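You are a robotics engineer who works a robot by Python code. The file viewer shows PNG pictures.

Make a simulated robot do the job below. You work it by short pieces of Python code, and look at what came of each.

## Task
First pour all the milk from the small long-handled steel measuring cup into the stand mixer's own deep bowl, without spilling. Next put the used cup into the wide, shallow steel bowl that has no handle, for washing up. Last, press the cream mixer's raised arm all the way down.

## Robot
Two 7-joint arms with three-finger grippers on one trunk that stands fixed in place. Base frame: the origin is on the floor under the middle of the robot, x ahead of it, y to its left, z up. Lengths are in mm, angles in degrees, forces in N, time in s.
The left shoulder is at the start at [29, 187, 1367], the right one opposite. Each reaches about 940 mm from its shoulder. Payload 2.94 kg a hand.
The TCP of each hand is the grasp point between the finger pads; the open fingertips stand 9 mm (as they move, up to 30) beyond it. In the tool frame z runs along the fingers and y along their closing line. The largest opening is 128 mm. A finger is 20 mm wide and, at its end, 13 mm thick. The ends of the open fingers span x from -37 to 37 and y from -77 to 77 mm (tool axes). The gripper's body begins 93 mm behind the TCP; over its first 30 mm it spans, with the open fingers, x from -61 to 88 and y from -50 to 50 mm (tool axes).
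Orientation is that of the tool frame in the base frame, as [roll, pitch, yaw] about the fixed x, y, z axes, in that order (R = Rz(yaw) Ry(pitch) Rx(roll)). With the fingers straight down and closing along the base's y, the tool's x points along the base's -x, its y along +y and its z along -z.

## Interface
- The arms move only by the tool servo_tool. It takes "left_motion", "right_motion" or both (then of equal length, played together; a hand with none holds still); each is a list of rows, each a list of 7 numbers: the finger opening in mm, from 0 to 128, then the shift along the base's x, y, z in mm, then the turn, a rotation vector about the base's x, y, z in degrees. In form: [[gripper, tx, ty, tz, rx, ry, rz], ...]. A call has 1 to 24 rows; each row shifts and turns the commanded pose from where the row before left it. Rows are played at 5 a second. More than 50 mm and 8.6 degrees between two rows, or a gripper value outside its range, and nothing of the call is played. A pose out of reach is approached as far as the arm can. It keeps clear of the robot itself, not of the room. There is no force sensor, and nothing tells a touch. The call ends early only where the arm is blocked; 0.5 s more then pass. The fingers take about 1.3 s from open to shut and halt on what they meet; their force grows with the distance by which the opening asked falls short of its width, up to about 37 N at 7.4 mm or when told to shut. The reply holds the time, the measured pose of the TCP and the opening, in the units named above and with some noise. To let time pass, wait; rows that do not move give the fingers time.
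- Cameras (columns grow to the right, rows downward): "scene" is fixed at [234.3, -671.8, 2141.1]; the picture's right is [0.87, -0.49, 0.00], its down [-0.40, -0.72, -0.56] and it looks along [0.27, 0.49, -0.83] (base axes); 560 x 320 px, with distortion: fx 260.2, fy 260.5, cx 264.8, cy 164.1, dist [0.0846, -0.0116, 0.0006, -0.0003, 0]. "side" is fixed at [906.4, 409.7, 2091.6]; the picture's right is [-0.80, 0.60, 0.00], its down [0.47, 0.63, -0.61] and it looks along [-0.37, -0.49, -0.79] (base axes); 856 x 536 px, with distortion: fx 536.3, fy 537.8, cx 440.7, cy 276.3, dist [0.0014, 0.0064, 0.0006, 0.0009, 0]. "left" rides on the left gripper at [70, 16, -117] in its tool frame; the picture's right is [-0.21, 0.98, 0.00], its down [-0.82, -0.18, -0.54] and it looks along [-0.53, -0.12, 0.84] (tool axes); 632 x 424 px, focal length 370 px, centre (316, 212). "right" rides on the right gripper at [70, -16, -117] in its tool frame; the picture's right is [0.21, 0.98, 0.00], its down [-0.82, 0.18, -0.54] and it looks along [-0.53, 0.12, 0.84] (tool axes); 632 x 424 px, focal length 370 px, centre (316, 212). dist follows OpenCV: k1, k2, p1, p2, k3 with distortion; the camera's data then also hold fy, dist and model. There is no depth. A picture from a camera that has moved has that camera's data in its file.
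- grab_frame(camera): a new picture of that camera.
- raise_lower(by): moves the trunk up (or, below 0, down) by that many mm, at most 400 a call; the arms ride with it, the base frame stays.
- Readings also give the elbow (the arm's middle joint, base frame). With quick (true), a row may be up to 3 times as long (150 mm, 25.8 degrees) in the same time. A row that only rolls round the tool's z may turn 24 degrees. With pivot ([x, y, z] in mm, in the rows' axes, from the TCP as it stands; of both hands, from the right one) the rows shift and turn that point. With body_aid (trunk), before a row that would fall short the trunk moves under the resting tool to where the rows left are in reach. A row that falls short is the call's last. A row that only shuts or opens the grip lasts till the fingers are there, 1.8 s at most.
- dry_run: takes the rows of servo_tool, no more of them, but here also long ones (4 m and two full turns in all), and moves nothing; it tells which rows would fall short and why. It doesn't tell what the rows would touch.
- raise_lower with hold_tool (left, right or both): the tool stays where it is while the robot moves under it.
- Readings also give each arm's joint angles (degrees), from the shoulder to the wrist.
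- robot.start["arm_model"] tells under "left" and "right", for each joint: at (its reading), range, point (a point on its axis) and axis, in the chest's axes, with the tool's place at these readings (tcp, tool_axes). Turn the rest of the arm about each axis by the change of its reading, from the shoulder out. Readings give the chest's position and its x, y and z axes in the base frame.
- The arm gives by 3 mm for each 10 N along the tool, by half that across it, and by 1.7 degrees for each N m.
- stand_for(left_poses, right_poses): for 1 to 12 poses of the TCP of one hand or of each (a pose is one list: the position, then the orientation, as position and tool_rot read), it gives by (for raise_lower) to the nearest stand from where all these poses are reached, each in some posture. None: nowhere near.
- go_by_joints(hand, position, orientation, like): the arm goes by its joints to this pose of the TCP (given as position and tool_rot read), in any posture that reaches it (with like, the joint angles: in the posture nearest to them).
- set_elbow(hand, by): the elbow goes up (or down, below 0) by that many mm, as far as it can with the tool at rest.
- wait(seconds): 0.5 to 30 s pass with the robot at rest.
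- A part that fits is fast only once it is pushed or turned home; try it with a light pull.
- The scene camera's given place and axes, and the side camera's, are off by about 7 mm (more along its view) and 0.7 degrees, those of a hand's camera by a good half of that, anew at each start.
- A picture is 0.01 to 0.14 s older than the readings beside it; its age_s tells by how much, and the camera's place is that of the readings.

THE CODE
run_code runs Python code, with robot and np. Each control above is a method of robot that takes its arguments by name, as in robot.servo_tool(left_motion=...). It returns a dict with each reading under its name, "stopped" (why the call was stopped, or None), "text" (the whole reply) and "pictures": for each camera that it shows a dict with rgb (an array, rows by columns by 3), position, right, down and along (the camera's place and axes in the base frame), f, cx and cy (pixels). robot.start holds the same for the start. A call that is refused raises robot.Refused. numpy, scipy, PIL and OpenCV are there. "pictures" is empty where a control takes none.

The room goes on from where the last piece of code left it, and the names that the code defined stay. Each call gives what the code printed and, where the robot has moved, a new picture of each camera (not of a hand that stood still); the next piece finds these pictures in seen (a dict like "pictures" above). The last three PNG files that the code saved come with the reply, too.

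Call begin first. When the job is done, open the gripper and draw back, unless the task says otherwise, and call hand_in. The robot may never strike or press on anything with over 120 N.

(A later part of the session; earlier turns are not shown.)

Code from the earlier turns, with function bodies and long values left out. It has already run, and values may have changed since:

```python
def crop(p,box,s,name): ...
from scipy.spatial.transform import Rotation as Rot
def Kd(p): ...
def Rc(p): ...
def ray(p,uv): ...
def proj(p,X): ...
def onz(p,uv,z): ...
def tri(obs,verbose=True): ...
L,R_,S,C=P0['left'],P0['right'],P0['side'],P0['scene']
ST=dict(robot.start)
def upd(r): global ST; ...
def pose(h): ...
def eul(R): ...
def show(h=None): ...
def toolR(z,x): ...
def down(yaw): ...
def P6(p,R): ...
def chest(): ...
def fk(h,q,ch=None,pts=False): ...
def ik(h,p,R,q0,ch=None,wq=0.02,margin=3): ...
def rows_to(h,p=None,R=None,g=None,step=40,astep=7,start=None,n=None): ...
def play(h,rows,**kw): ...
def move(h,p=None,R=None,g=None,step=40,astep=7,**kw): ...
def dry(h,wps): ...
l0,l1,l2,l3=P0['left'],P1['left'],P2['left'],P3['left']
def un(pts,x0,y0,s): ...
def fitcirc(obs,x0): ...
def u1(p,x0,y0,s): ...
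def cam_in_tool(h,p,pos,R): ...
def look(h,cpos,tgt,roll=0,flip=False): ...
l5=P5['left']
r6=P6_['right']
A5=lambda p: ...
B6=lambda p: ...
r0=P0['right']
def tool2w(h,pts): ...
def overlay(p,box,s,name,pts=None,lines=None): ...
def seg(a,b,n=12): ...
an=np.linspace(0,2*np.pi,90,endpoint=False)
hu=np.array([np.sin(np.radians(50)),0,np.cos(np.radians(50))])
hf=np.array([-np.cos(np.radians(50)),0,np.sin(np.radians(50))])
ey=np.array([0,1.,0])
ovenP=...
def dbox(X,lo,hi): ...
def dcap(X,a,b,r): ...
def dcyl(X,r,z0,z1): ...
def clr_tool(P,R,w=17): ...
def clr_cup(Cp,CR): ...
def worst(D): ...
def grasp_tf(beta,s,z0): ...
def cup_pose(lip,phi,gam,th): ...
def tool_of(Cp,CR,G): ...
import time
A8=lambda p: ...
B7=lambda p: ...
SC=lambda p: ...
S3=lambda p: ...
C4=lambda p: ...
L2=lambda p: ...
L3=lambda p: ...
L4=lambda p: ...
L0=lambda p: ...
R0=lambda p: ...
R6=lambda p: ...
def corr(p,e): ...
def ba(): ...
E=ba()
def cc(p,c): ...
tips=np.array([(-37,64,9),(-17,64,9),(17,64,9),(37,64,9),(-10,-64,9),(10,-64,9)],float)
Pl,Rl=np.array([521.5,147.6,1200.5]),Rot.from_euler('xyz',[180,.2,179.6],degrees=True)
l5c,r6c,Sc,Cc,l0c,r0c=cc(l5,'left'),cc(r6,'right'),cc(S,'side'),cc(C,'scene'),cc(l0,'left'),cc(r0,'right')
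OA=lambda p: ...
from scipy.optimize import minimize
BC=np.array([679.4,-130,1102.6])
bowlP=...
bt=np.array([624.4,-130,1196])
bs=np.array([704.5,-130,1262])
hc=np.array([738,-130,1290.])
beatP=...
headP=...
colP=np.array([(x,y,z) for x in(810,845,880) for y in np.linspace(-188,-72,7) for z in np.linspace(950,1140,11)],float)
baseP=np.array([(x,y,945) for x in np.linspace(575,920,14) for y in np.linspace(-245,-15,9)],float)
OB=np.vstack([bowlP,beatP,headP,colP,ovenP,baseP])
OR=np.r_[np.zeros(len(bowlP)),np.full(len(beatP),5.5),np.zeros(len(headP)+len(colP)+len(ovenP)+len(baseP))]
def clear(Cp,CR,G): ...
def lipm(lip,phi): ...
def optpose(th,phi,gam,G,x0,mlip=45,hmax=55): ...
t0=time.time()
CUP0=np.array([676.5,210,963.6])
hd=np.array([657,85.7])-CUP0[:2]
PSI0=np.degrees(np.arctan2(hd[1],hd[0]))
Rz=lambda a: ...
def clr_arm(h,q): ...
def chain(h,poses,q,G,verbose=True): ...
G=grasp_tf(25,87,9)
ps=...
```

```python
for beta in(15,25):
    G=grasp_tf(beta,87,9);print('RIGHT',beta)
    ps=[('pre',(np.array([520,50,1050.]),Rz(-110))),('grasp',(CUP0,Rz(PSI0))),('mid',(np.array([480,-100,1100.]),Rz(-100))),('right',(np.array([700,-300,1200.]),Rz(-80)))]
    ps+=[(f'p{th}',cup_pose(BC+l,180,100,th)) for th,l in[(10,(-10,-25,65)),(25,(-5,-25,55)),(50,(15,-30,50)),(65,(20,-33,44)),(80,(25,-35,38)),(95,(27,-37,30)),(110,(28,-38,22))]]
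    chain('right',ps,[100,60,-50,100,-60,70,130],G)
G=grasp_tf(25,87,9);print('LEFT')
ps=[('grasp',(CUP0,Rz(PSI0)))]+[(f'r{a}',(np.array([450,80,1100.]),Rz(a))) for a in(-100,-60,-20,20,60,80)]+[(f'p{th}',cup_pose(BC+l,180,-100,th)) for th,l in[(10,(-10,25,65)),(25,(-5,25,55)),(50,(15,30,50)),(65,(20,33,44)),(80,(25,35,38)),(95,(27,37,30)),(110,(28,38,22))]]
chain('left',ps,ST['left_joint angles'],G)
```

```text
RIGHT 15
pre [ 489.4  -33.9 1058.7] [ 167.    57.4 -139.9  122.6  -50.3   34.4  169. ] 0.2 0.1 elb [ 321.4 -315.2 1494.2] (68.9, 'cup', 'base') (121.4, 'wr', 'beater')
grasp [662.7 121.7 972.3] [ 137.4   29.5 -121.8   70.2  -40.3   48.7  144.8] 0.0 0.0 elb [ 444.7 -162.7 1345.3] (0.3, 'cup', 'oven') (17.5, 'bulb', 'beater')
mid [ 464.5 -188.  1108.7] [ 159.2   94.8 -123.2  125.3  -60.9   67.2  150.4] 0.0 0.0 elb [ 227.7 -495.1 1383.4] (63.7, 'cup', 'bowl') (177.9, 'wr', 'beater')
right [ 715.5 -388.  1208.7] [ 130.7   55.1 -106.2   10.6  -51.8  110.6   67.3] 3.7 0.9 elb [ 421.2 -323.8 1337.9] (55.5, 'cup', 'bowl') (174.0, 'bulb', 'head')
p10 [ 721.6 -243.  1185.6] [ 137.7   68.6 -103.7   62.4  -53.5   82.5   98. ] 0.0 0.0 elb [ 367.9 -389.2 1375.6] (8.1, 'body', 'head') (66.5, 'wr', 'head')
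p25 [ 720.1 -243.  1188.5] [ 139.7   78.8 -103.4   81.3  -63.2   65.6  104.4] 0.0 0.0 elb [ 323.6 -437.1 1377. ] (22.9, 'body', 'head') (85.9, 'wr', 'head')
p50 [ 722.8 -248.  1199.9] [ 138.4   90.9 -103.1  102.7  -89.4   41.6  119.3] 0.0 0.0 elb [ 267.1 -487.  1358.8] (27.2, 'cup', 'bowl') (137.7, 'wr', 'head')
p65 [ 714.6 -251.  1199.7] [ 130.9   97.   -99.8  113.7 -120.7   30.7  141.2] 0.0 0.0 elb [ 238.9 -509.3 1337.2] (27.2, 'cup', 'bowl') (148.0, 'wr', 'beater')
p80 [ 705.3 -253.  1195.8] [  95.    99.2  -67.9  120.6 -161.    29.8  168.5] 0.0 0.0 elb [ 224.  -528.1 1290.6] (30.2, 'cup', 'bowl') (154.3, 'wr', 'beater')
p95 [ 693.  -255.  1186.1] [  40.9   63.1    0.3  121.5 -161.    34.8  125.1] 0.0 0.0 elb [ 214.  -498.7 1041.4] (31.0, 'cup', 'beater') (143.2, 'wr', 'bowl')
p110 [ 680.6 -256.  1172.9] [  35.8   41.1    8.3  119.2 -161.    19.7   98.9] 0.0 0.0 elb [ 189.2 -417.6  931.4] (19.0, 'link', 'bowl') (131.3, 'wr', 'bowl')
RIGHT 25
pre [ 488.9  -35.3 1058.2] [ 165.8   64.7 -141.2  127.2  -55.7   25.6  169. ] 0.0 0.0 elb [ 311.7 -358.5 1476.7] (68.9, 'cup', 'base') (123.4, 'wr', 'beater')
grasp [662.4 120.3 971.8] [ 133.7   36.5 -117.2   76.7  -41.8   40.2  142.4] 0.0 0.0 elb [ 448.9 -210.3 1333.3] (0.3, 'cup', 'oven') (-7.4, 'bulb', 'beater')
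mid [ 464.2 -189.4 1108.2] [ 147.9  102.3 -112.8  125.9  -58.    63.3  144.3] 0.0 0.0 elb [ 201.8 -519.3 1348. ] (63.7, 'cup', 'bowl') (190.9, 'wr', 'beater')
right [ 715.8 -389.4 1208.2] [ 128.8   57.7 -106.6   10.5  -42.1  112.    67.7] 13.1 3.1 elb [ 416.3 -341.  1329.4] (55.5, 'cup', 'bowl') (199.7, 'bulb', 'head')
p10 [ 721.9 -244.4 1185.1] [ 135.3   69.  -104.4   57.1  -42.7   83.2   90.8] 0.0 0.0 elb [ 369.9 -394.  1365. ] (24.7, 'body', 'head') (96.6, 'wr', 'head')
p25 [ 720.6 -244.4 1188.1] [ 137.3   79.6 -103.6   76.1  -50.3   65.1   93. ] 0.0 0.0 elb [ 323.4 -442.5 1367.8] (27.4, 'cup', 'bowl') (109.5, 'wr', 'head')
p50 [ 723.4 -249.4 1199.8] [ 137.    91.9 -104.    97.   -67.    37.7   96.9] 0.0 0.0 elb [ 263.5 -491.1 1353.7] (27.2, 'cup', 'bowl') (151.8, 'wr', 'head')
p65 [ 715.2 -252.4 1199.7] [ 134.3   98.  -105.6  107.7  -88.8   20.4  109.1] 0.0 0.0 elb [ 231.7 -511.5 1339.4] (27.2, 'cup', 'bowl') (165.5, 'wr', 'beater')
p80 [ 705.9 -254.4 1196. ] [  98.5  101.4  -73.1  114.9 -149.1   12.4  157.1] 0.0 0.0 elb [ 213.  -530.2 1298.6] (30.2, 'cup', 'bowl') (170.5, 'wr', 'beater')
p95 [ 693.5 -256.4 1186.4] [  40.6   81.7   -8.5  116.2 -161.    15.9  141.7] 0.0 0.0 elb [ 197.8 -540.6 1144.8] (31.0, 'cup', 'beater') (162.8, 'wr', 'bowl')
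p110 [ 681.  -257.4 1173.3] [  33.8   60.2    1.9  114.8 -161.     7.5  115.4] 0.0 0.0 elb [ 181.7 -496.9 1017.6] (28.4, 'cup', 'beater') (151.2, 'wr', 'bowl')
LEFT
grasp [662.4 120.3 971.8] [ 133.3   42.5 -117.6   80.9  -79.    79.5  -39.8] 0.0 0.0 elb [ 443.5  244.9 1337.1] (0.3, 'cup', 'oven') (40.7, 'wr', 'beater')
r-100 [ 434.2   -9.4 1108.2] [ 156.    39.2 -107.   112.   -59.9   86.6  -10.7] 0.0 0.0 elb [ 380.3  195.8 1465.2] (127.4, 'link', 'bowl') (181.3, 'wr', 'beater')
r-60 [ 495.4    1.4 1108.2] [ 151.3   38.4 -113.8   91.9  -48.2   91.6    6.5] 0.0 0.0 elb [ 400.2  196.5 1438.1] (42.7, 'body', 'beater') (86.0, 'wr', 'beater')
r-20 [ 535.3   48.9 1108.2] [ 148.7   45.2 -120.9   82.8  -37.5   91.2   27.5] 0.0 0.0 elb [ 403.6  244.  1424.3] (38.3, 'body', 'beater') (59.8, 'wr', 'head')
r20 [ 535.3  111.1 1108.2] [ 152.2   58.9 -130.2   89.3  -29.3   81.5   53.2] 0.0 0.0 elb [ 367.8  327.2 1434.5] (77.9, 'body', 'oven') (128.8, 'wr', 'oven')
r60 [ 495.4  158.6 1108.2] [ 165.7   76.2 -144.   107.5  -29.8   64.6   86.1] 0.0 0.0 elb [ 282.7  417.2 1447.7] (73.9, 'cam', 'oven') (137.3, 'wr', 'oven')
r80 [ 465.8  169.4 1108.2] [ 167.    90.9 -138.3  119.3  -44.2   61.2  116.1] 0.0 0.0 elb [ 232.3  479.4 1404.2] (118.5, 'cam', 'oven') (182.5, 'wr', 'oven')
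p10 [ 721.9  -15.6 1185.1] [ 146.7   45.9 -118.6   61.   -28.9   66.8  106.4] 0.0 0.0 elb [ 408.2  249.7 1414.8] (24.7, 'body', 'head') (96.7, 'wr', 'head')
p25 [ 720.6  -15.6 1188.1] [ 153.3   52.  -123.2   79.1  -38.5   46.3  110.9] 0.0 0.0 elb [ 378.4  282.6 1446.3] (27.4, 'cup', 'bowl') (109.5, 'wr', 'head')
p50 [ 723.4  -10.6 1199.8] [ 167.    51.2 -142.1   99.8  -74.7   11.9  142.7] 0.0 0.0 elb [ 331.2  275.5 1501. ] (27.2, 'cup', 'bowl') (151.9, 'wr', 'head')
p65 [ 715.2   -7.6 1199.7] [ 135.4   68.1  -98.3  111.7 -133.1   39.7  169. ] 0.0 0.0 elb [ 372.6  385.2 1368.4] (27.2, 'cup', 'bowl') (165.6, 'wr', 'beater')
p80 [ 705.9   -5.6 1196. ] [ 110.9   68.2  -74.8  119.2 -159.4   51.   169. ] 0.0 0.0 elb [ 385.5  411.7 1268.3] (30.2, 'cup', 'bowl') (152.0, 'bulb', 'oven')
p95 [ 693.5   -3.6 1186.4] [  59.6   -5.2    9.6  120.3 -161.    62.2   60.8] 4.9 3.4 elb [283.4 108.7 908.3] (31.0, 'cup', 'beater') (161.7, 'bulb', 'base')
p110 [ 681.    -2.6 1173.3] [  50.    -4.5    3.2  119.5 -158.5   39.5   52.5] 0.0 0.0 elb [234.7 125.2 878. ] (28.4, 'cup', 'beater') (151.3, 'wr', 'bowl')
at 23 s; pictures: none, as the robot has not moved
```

```python
G=grasp_tf(22,87,10)
POUR=[(0,(-15,25,68)),(10,(-10,25,63)),(25,(-5,25,55)),(40,(7,28,50)),(50,(15,30,48)),(65,(20,33,43)),(80,(25,35,36)),(95,(27,37,28)),(110,(28,38,21))]
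ps=[('pre',(CUP0+[-20,-10,90],Rz(PSI0))),('grasp',(CUP0,Rz(PSI0))),('out',(np.array([570,170,1000.]),Rz(-100)))]+[(f'r{a}',(np.array(p,float),Rz(a))) for a,p in((-140,(570,130,1050)),(180,(570,110,1100)),(140,(570,80,1130)),(100,(580,50,1160)),(80,(680,20,1172)))]+[(f'p{th}',cup_pose(BC+l,180,-100,th)) for th,l in POUR]
chain('left',ps,[133,42,-117,81,101,-79,140],G)
for q in([120,70,-80,110,-70,20,-40],[130,80,-85,120,-70,25,-30],[130,90,-85,115,-70,25,-30]):
    P,R,o=fk('left',q,pts=True);print(P,R.as_matrix()[:,2]*100,o[3],o[5])
```

```text
pre [ 642.4  110.4 1062.9] [ 141.2   47.7 -114.    85.3  106.2  -85.4  138.6] 0.0 0.0 elb [ 419.3  265.7 1387.3] (12.3, 'cup', 'oven') (57.1, 'wr', 'beater')
grasp [662.4 120.4 972.9] [ 132.9   44.3 -116.3   81.4  101.8  -78.3  139. ] 0.0 0.0 elb [ 441.3  256.5 1337.1] (0.3, 'cup', 'oven') (50.2, 'wr', 'beater')
out [ 554.2   80.6 1009.3] [ 141.3   47.7 -114.9  103.9  103.6  -79.6  155.5] 0.0 0.0 elb [ 418.9  265.9 1387.9] (38.2, 'body', 'bowl') (70.3, 'wr', 'beater')
r-140 [ 500.5   71.7 1059.3] [ 148.5   57.1 -110.7  125.1   94.   -76.1  132.2] 0.0 0.0 elb [ 380.1  313.8 1426.5] (115.7, 'fing', 'base') (182.5, 'wr', 'beater')
r180 [ 479.3  110.  1109.3] [ 152.    78.3 -107.4  136.7   91.7  -70.2   87.2] 0.0 0.0 elb [ 304.4  424.5 1417.1] (125.8, 'cup', 'bowl') (277.8, 'wr', 'beater')
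r140 [ 500.5  138.3 1139.3] [ 147.8   91.5 -103.3  129.1  105.3  -64.3   25.5] 0.0 0.0 elb [ 254.1  481.6 1379.7] (98.8, 'cup', 'bowl') (249.7, 'wr', 'oven')
r100 [ 564.2  139.4 1169.3] [137.7  83.9 -94.5 104.4 124.9 -72.9 -33.9] 0.0 0.0 elb [ 301.8  456.4 1369.7] (67.8, 'cup', 'bowl') (190.8, 'wr', 'oven')
r80 [ 695.8  109.4 1181.3] [131.4  58.8 -90.3  60.7 129.6 -89.1 -68.9] 0.0 0.0 elb [ 408.6  337.8 1351.6] (20.4, 'cup', 'bowl') (149.4, 'bulb', 'oven')
p0 [ 719.2  -15.6 1179.9] [133.   41.3 -90.   46.6 130.  -88.3 -65.3] 0.0 0.0 elb [ 442.2  232.  1346.9] (19.0, 'body', 'head') (81.7, 'wr', 'head')
p10 [ 721.7  -15.6 1184.2] [134.4  48.  -90.5  61.1 124.3 -76.8 -61.4] 0.0 0.0 elb [ 429.4  271.1 1361.1] (20.0, 'body', 'head') (87.6, 'wr', 'head')
p25 [ 720.1  -15.6 1189.1] [136.4  55.9 -92.2  79.6 112.  -61.6 -53.2] 0.0 0.0 elb [ 408.3  315.9 1375.4] (27.4, 'cup', 'bowl') (102.9, 'wr', 'head')
p40 [ 722.4  -12.6 1194.9] [137.6  61.4 -94.4  93.5  93.7 -49.8 -41.5] 0.0 0.0 elb [ 391.   345.9 1381.1] (25.9, 'cup', 'bowl') (128.0, 'wr', 'head')
p50 [ 722.5  -10.6 1198.5] [136.9  64.1 -94.9 101.4  76.5 -45.4 -30.3] 0.0 0.0 elb [ 383.8  361.8 1377.3] (25.5, 'cup', 'bowl') (148.0, 'wr', 'head')
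p65 [ 714.1   -7.6 1199.1] [129.7  67.2 -90.1 112.5  46.1 -47.5 -13.1] 0.0 0.0 elb [ 382.5  385.5 1346.4] (26.3, 'cup', 'bowl') (160.8, 'wr', 'beater')
p80 [ 704.8   -5.6 1194.1] [120.1  67.7 -86.4 120.1  17.5 -53.9  -1.9] 0.0 0.0 elb [ 387.6  398.7 1304.2] (28.3, 'cup', 'bowl') (162.0, 'bulb', 'oven')
p95 [ 692.4   -3.6 1184.3] [110.8  66.2 -86.  123.4  -9.2 -61.3   4.6] 0.0 0.0 elb [ 393.4  403.2 1258.4] (32.6, 'cup', 'beater') (150.0, 'fore', 'oven')
p110 [ 680.    -2.6 1171.9] [103.3  63.  -88.4 121.6 -34.1 -67.9   9. ] 0.0 0.0 elb [ 398.8  399.  1214.6] (26.5, 'link', 'bowl') (129.6, 'fore', 'oven')
[ 620.2  -91.3 1210.9] [ 33.4 -86.2 -38.1] [ 377.9  409.3 1309.5] [ 540.7  113.8 1301.6]
[ 567.1  -47.9 1238.4] [ 34.8 -81.7 -46.1] [ 327.   445.  1351.2] [ 484.3  146.4 1348. ]
[ 635.    58.5 1283.2] [ 56.3 -73.3 -38.2] [ 276.4  483.4 1347.6] [ 501.   232.9 1374. ]
at 23 s; pictures: none, as the robot has not moved
```

```python
p,R=look('right',(450,-440,1260),(690,-130,1160),roll=40)
move('right',p,R)
q=[130,92,-85,132,-70,22,-20]
P,R,o=fk('left',q,pts=True);print(P,R.as_matrix()[:,2]*100,o[3],o[5],worst(clr_tool(P,R,60)))
dry('left',[(P,R)])
```

```text
right [531.8, -332.6, 1222.7] [130.4, 20.5, -175.1] w 128.2 q [48.5, 86.0, 13.2, 88.7, -49.0, 94.2, -167.4] elb [206.9, -544.7, 1189.1]
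t 24.2 stopped None chest [51.3, 0.5, 1214.8] [0.8902, 0.0, -0.4555] [-423.0, 124.0]
[ 509.6   -3.9 1238.7] [ 36.2 -83.1 -42.3] [ 265.4  492.  1345.9] [ 423.4  193.8 1339.4] (103.2, 'fing', 'beater')
every row is in reach
at 24 s; pictures: scene, right, side
```

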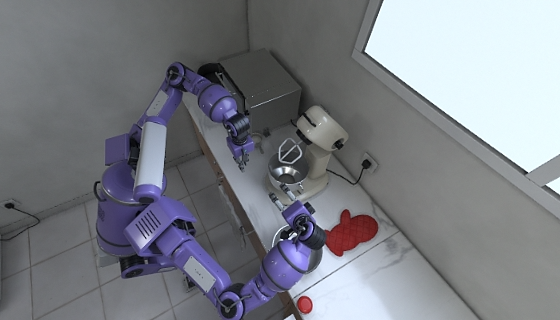

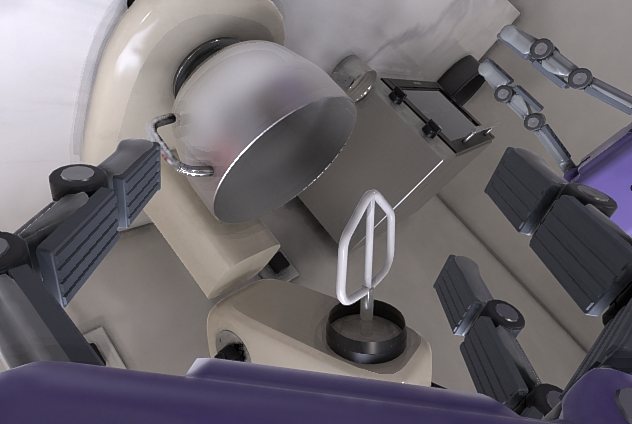

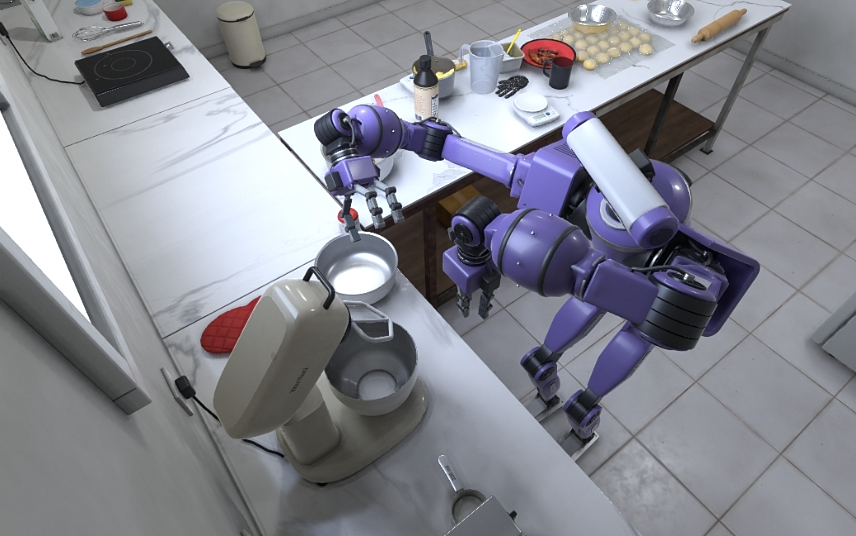

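```python
Pf=np.array([450,50,1230.]);Rf=R if False else fk('left',[130,92,-85,132,-70,22,-20])[1]
print(ik('left',Pf,Rf,[130,92,-85,132,-70,22,-20]))
move('left',Pf,Rf)
```

```text
(array([ 99.5, 106.3, -52.6, 141. , -57.3,  25. , -31.5]), np.float64(0.1200787711737673), np.float64(0.029955230864024282))
left [450.8, 50.0, 1231.0] [-142.2, -57.5, -108.9] w 17.1 q [133.1, 107.0, -89.1, 141.5, -56.1, 23.3, -34.6] elb [174.8, 524.5, 1333.8]
t 26.7 stopped None chest [50.9, 0.3, 1214.5] [0.8913, 0.0001, -0.4534] [-423.0, 124.0]
at 27 s; pictures: scene, left, side
```

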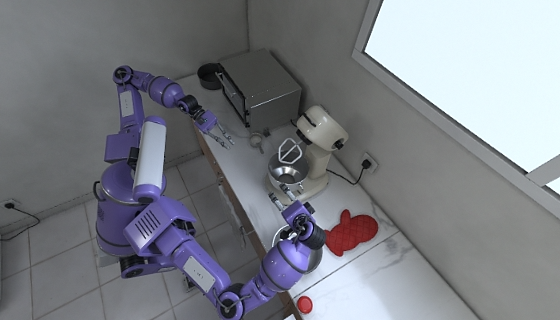

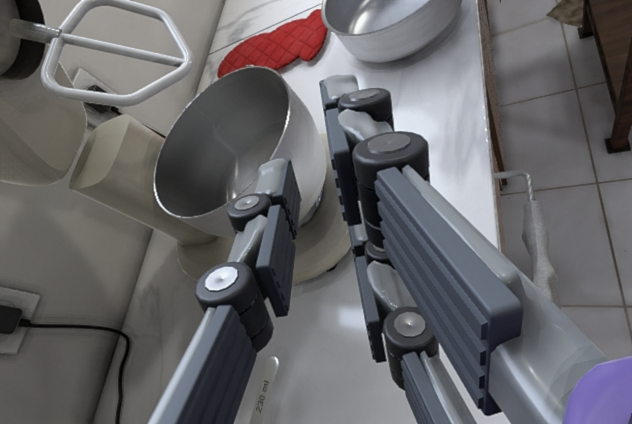

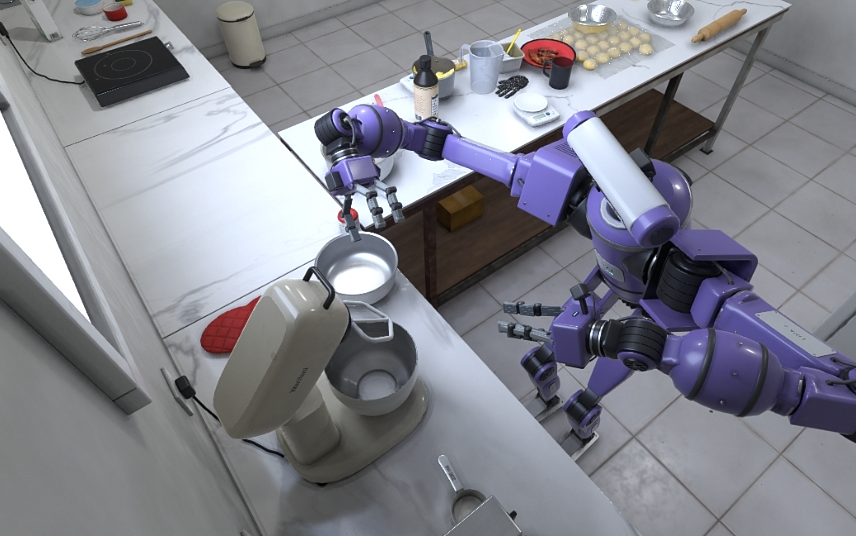

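```python
q=list(ST['left_joint angles']);q[4]+=180;q[5]*=-1;q[6]+=180
r=upd(robot.go_by_joints(hand='left',position=ST['left_position'],orientation=ST['left_tool_rot'],like=q));print(r['text'])
```

```text
time: 31.3
left_position: [451.1, 50.3, 1231.5]
left_tool_rot: [-142.2, -57.3, -108.9]
left_width: 17.1
left_joint angles: [123.3, 107.0, -78.3, 141.6, 123.1, -23.8, 147.0]
left_elbow: [177.8, 529.5, 1335.9]
right_position: [531.4, -332.7, 1223.1]
right_tool_rot: [130.4, 20.5, -175.1]
right_width: 128.2
right_joint angles: [48.3, 85.8, 13.2, 88.7, -49.1, 94.2, -167.5]
right_elbow: [206.9, -544.7, 1189.1]
trunk travel left (down, up): [-423.0, 124.0]
chest position: [51.0, 0.3, 1214.5]
chest axes: [[0.8912, 0.0, -0.4535], [0.0, 1.0, 0.0], [0.4535, 0.0, 0.8912]]
at 31 s; pictures: scene, side
```

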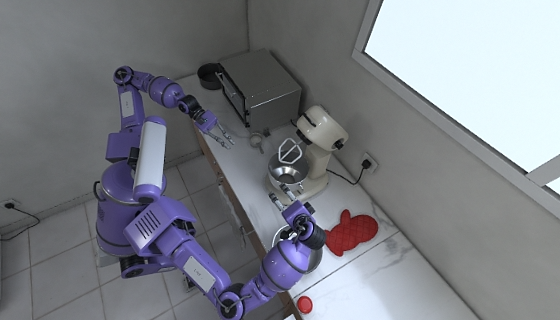

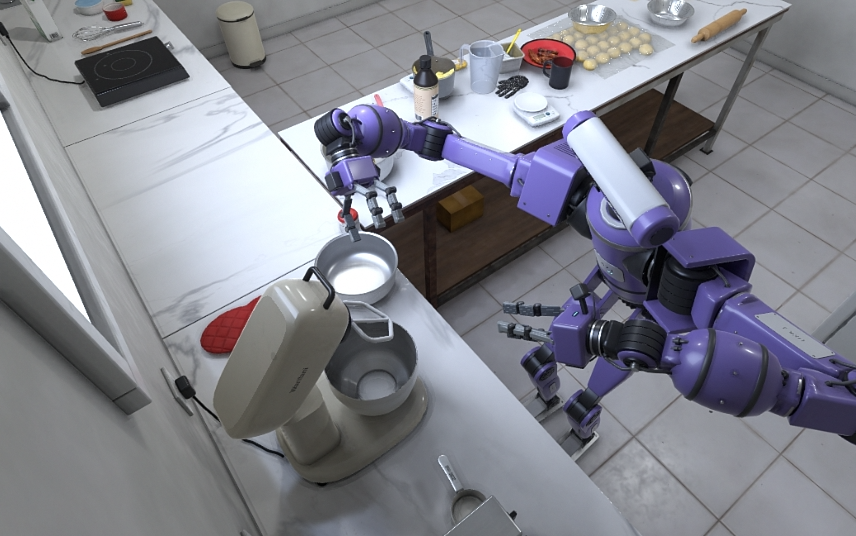

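```python
Pg,Rg=tool_of(CUP0,Rz(PSI0),G)
W=[(np.array([500,120,1150.]),down(235)),(Pg+[-70,10,90],Rg),(Pg+[0,0,70],Rg)]+[tool_of(*p,G) for n,p in ps[1:]]
print(len(W));dry('left',W)
move('left',*W[0],g=55)
move('left',*W[1])
```

```text
19
every row is in reach
left [498.8, 117.8, 1149.9] [-179.8, -0.4, -124.8] w 54.9 q [137.2, 75.1, -88.0, 113.7, 115.2, -89.0, 121.8] elb [338.2, 421.9, 1378.2]
t 33.9 stopped None chest [51.4, -0.1, 1214.7] [0.8912, 0.0002, -0.4536] [-423.0, 124.0]
left [592.5, 131.4, 1062.8] [179.5, 22.4, -99.0] w 54.9 q [133.7, 56.4, -100.5, 98.3, 98.2, -93.9, 146.7] elb [413.1, 326.2, 1358.9]
t 35.3 stopped None chest [51.5, -0.7, 1217.0] [0.8917, 0.0, -0.4526] [-423.0, 124.0]
at 35 s; pictures: scene, left, side
```

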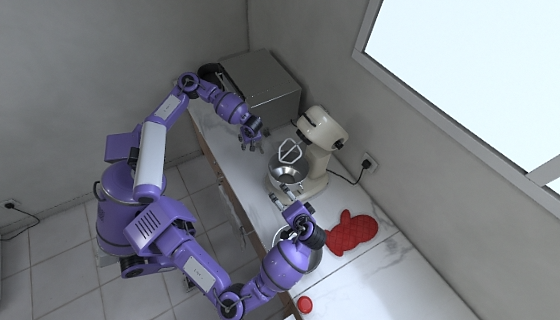

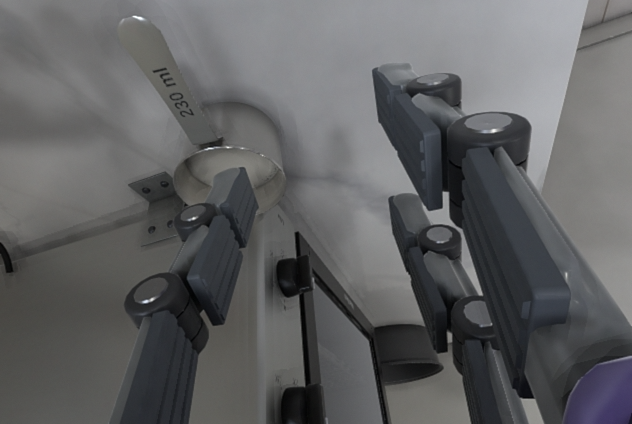

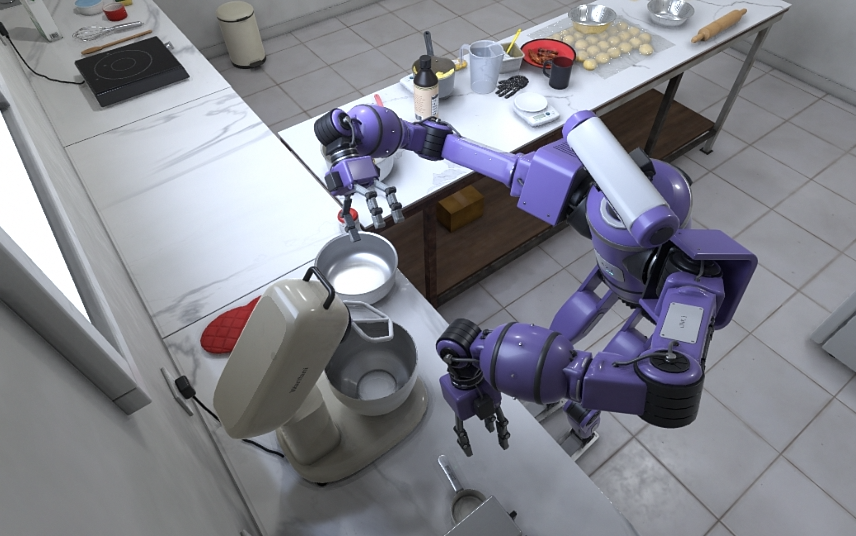

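```python
la=cc(seen['left'],'left')
def cuplines(Cp,CR):
    a=np.linspace(0,2*np.pi,50)
    ls=[np.c_[39*np.cos(a),39*np.sin(a),0*a],np.c_[36*np.cos(a),36*np.sin(a),0*a-51],np.array([(45,7.5,0),(116,9.7,0),(123,6.5,0),(126,0,0),(123,-6.5,0),(116,-9.7,0),(45,-7.5,0),(45,7.5,0)])]
    return [Cp+CR.apply(l) for l in ls]
overlay(la,(90,0,330,260),4,'a.png',lines=cuplines(CUP0,Rz(PSI0)))
move('left',Pg+[0,0,55],Rg,step=25)
lb=cc(robot.grab_frame(camera='left')['pictures']['left'],'left')
overlay(lb,(180,0,480,300),4,'b.png',lines=cuplines(CUP0,Rz(PSI0)))
```

```text
left [661.5, 119.8, 1027.1] [-179.9, 21.8, -99.0] w 54.9 q [128.3, 48.6, -100.2, 81.5, 94.8, -91.3, 138.1] elb [437.9, 285.6, 1323.2]
t 36.5 stopped None chest [51.3, -0.5, 1217.0] [0.8918, 0.0, -0.4524] [-418.0, 129.0]
at 36 s; pictures: scene, left, side, a.png, b.png
```

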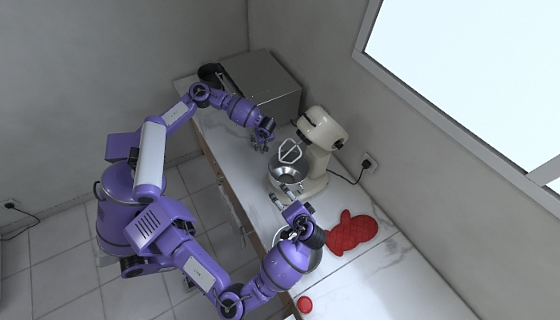

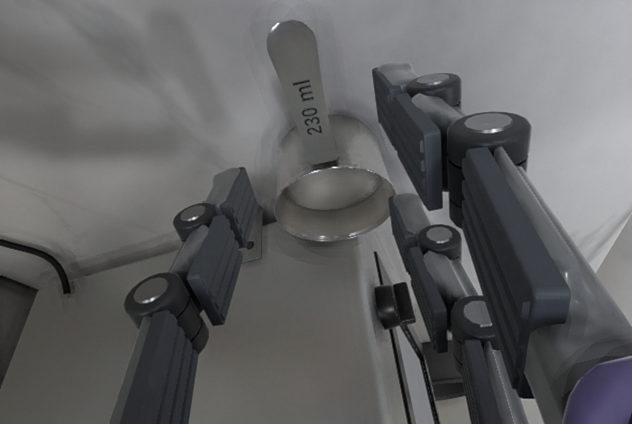

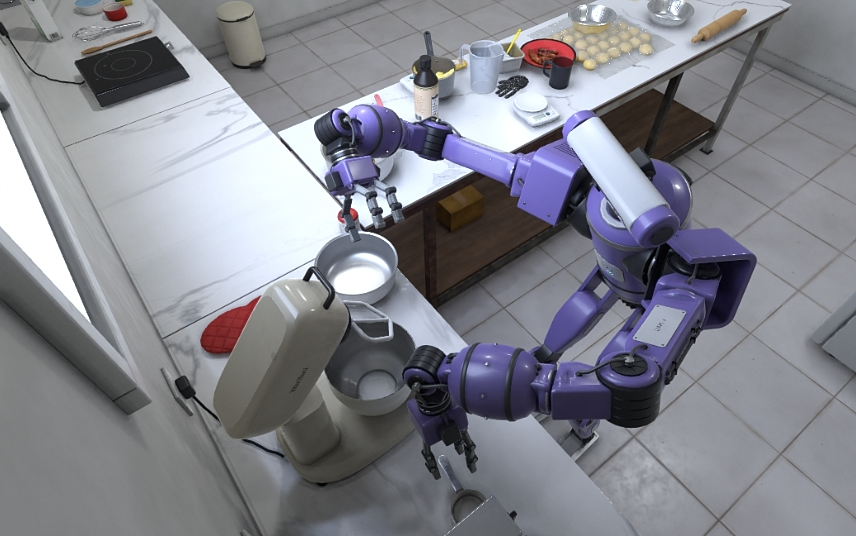

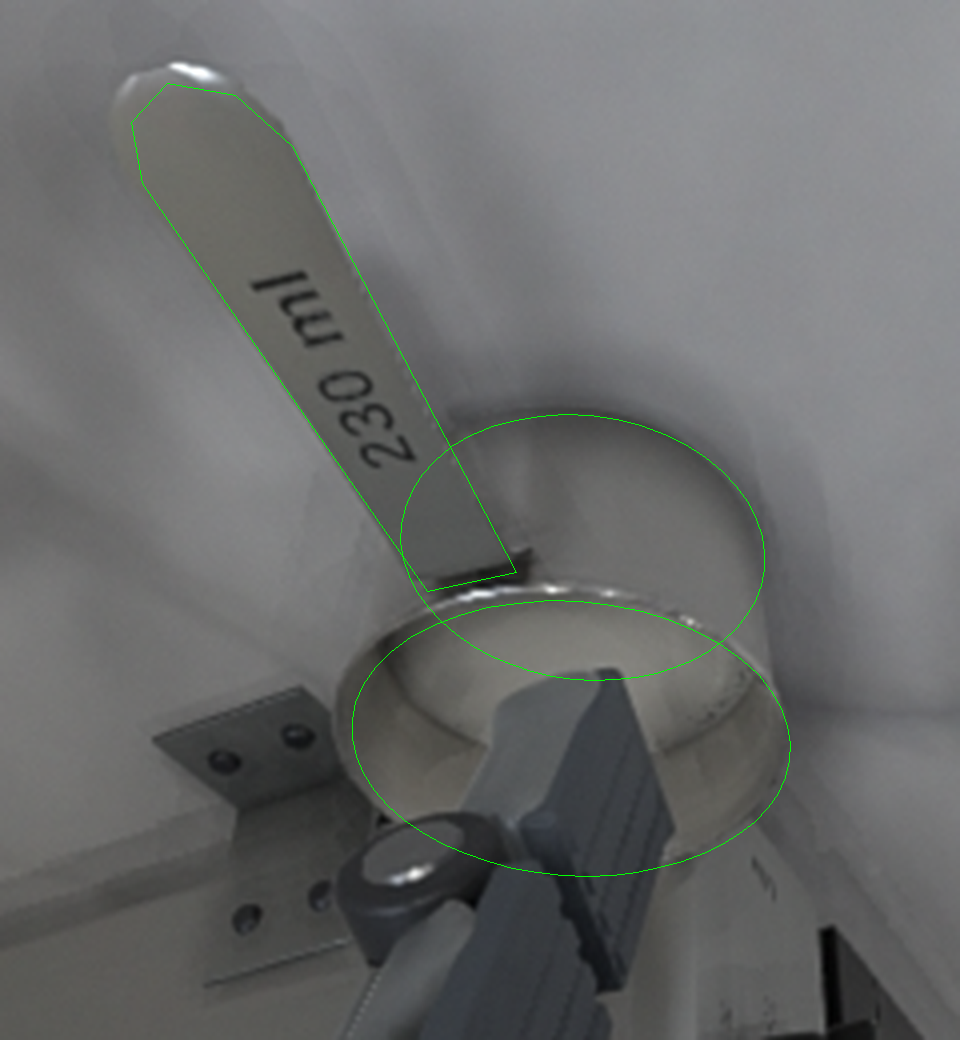

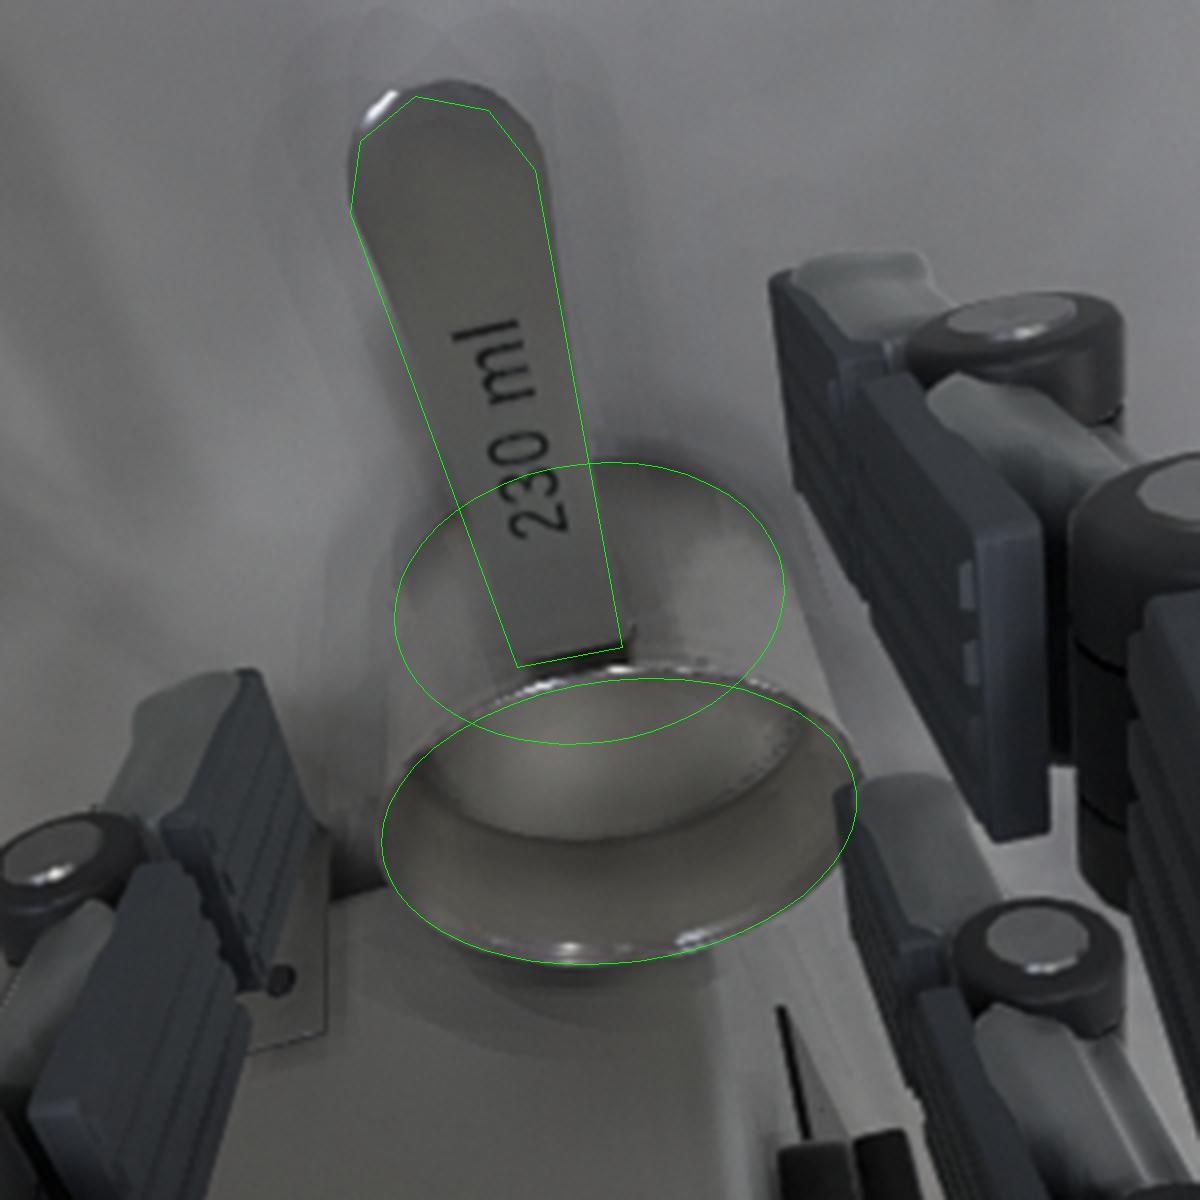

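```python
Pg2=Pg+[-0.5,-1.2,-0.5]
move('left',Pg2,Rg,step=15)
play('left',[[26,0,0,0,0,0,0]]);show('left')
lc=cc(robot.grab_frame(camera='left')['pictures']['left'],'left')
overlay(lc,(180,20,500,400),3,'b.png',lines=cuplines(CUP0,Rz(PSI0)))
```

```text
left [664.8, 119.3, 973.4] [-179.8, 21.9, -98.9] w 54.9 q [123.6, 47.0, -100.7, 81.3, 91.4, -87.7, 140.1] elb [445.1, 284.1, 1292.6]
t 37.6 stopped None chest [51.6, -0.4, 1216.9] [0.8917, 0.0, -0.4527] [-418.0, 129.0]
left [664.9, 119.0, 972.9] [-179.8, 21.9, -98.9] w 26.1 q [123.6, 47.0, -100.7, 81.4, 91.5, -87.7, 140.1] elb [445.1, 284.1, 1292.6]
t 38.3 stopped None chest [51.4, -0.5, 1216.9] [0.8918, 0.0, -0.4525] [-424.0, 123.0]
at 38 s; pictures: scene, left, side, b.png
```

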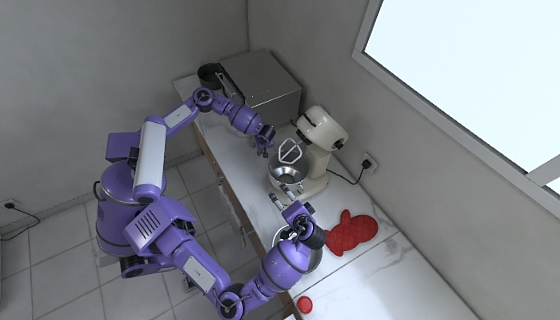

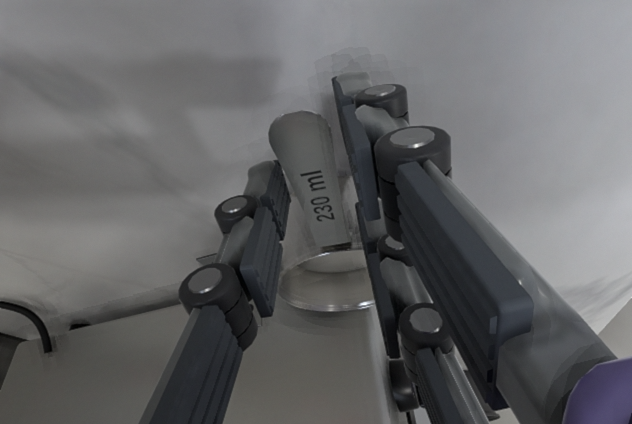

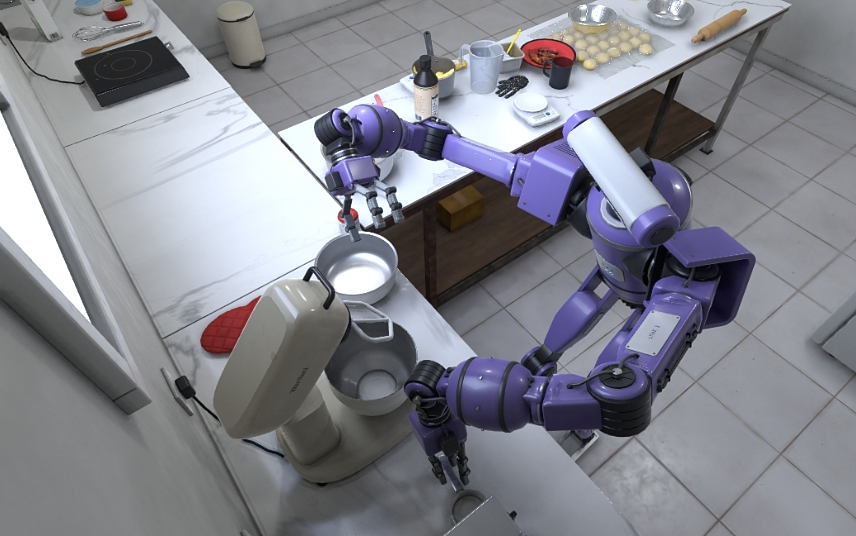

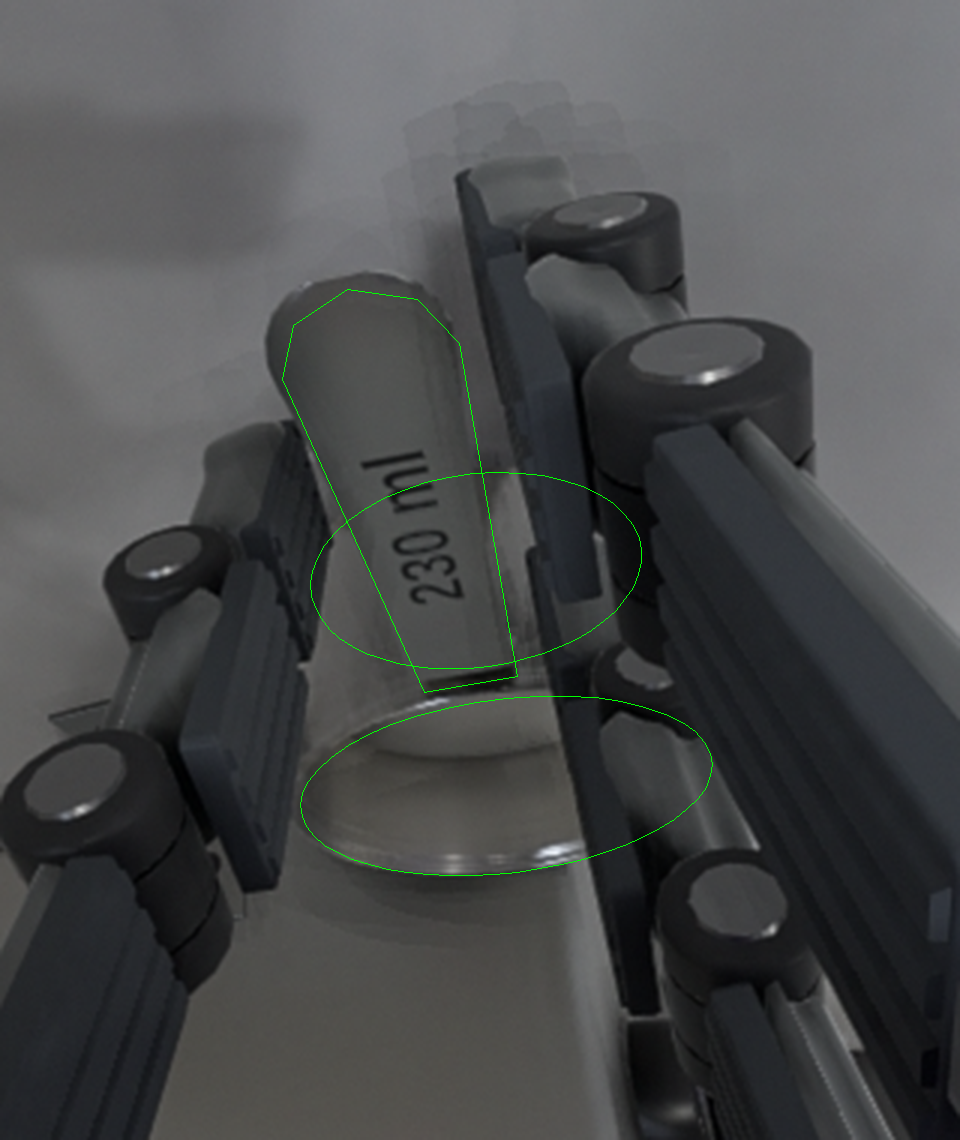

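```python
play('left',[[26,-1.8,0,-0.5,0,0,-1.5]]);show('left')
for g in(21,17,13,0):
    play('left',[[g,0,0,0,0,0,0]]);print(g,ST['left_width'],ST['left_position'])
show('left')
ld=cc(robot.grab_frame(camera='left')['pictures']['left'],'left')
overlay(ld,(180,20,500,400),3,'b.png',lines=cuplines(CUP0,Rz(PSI0)))
```

```text
left [660.4, 119.7, 973.2] [-179.8, 21.9, -100.4] w 26.1 q [123.7, 47.5, -100.7, 82.6, 90.9, -87.3, 139.5] elb [445.4, 287.2, 1296.3]
t 38.9 stopped None chest [51.3, -0.5, 1217.0] [0.8918, 0.0, -0.4524] [-424.0, 123.0]
21 21.2 [661.0, 121.2, 972.7]
17 18.7 [661.0, 121.2, 972.6]
13 18.6 [661.0, 121.2, 972.6]
0 18.6 [660.9, 121.2, 972.6]
left [660.9, 121.2, 972.6] [-179.7, 21.9, -100.4] w 18.6 q [123.6, 47.6, -100.7, 82.6, 90.8, -87.3, 139.5] elb [444.1, 284.3, 1297.3]
t 42.0 stopped None chest [51.4, -0.5, 1216.9] [0.8918, 0.0, -0.4525] [-424.0, 123.0]
at 42 s; pictures: scene, left, side, b.png
```

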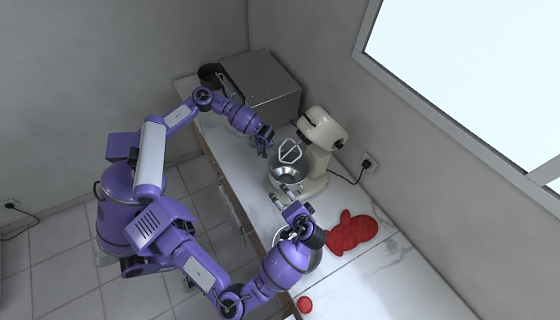

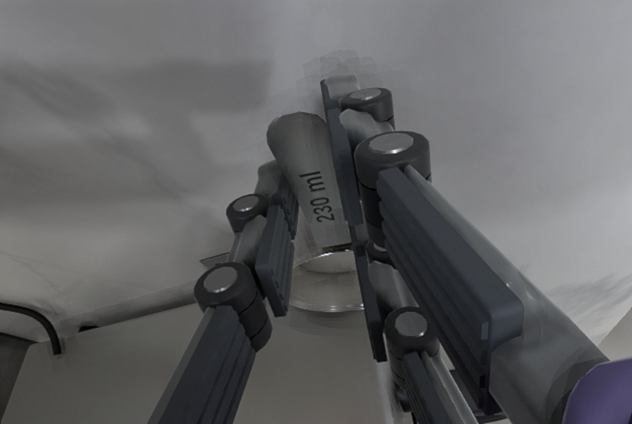

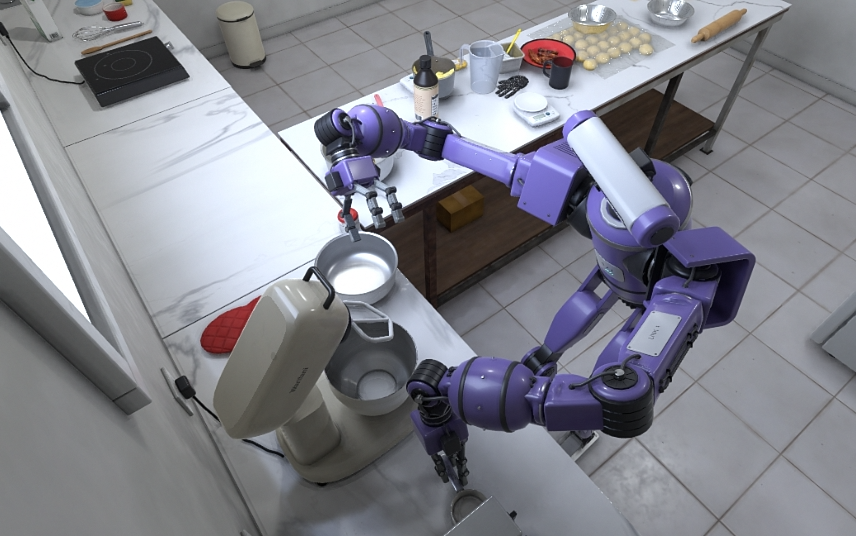

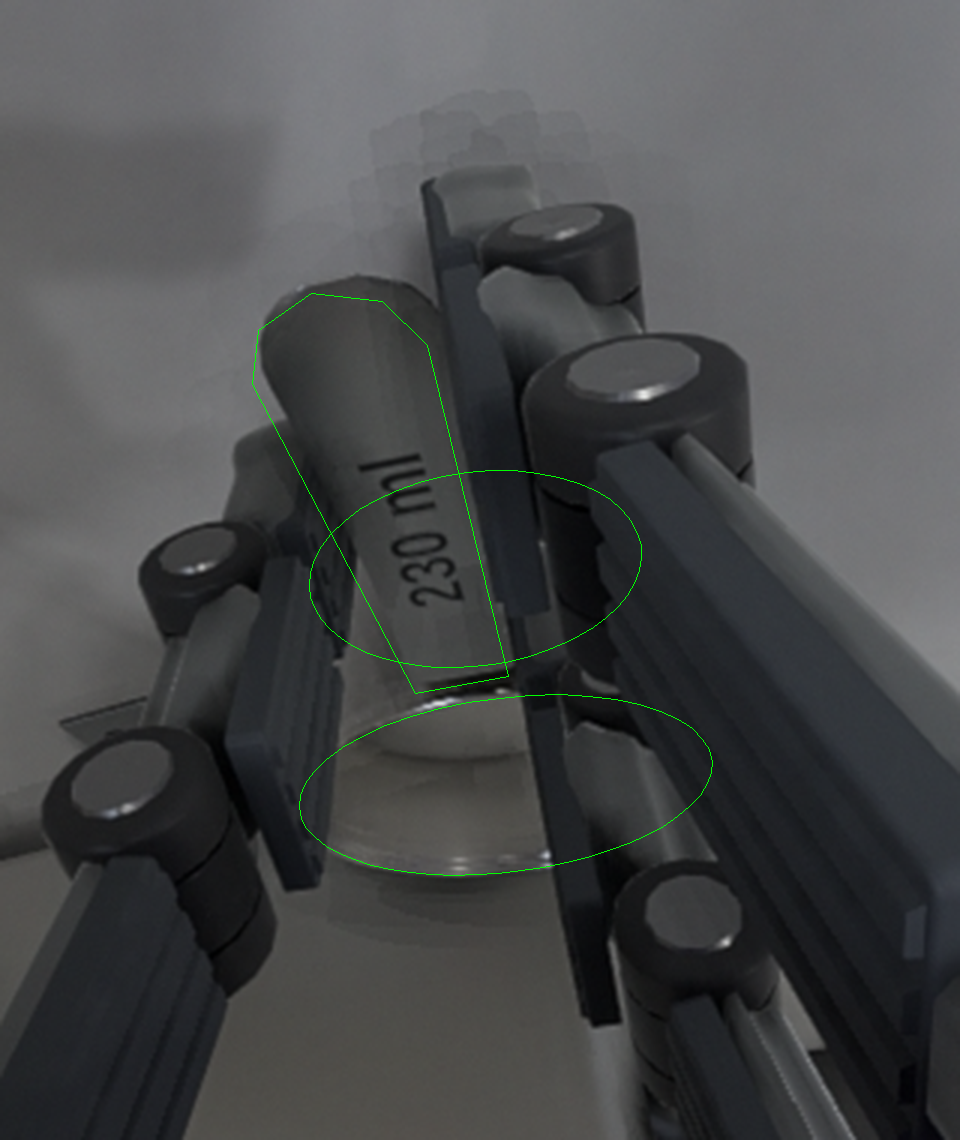

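```python
Pn,Rn=pose('left');CRn=Rz(PSI0-1.2);Cn=CUP0+[0,-1.3,0]
G=(CRn.inv().apply(Pn-Cn),CRn.inv()*Rn);print(G[0],np.array(eul(G[1])))
def cup_now(h='left'):
    P,R=pose(h);CR=R*G[1].inv();return P-CR.apply(G[0]),CR
play('left',[[0,-1,-1.5,3,0,0,0]]*4+[[0,0,0,0,0,0,0]]*2);show('left')
le=cc(robot.grab_frame(camera='left')['pictures']['left'],'left')
overlay(le,(180,20,500,400),3,'b.png',lines=cuplines(*cup_now()))
```

```text
[88.9  0.   9. ] [-179.7   21.9   -0.3]
left [659.0, 114.6, 984.8] [179.9, 22.1, -100.6] w 18.6 q [124.5, 47.3, -100.1, 82.9, 91.6, -88.8, 139.8] elb [443.1, 282.3, 1299.7]
t 43.3 stopped None chest [51.8, -0.6, 1216.9] [0.8916, 0.0, -0.4528] [-424.0, 123.0]
at 43 s; pictures: scene, left, side, b.png
```

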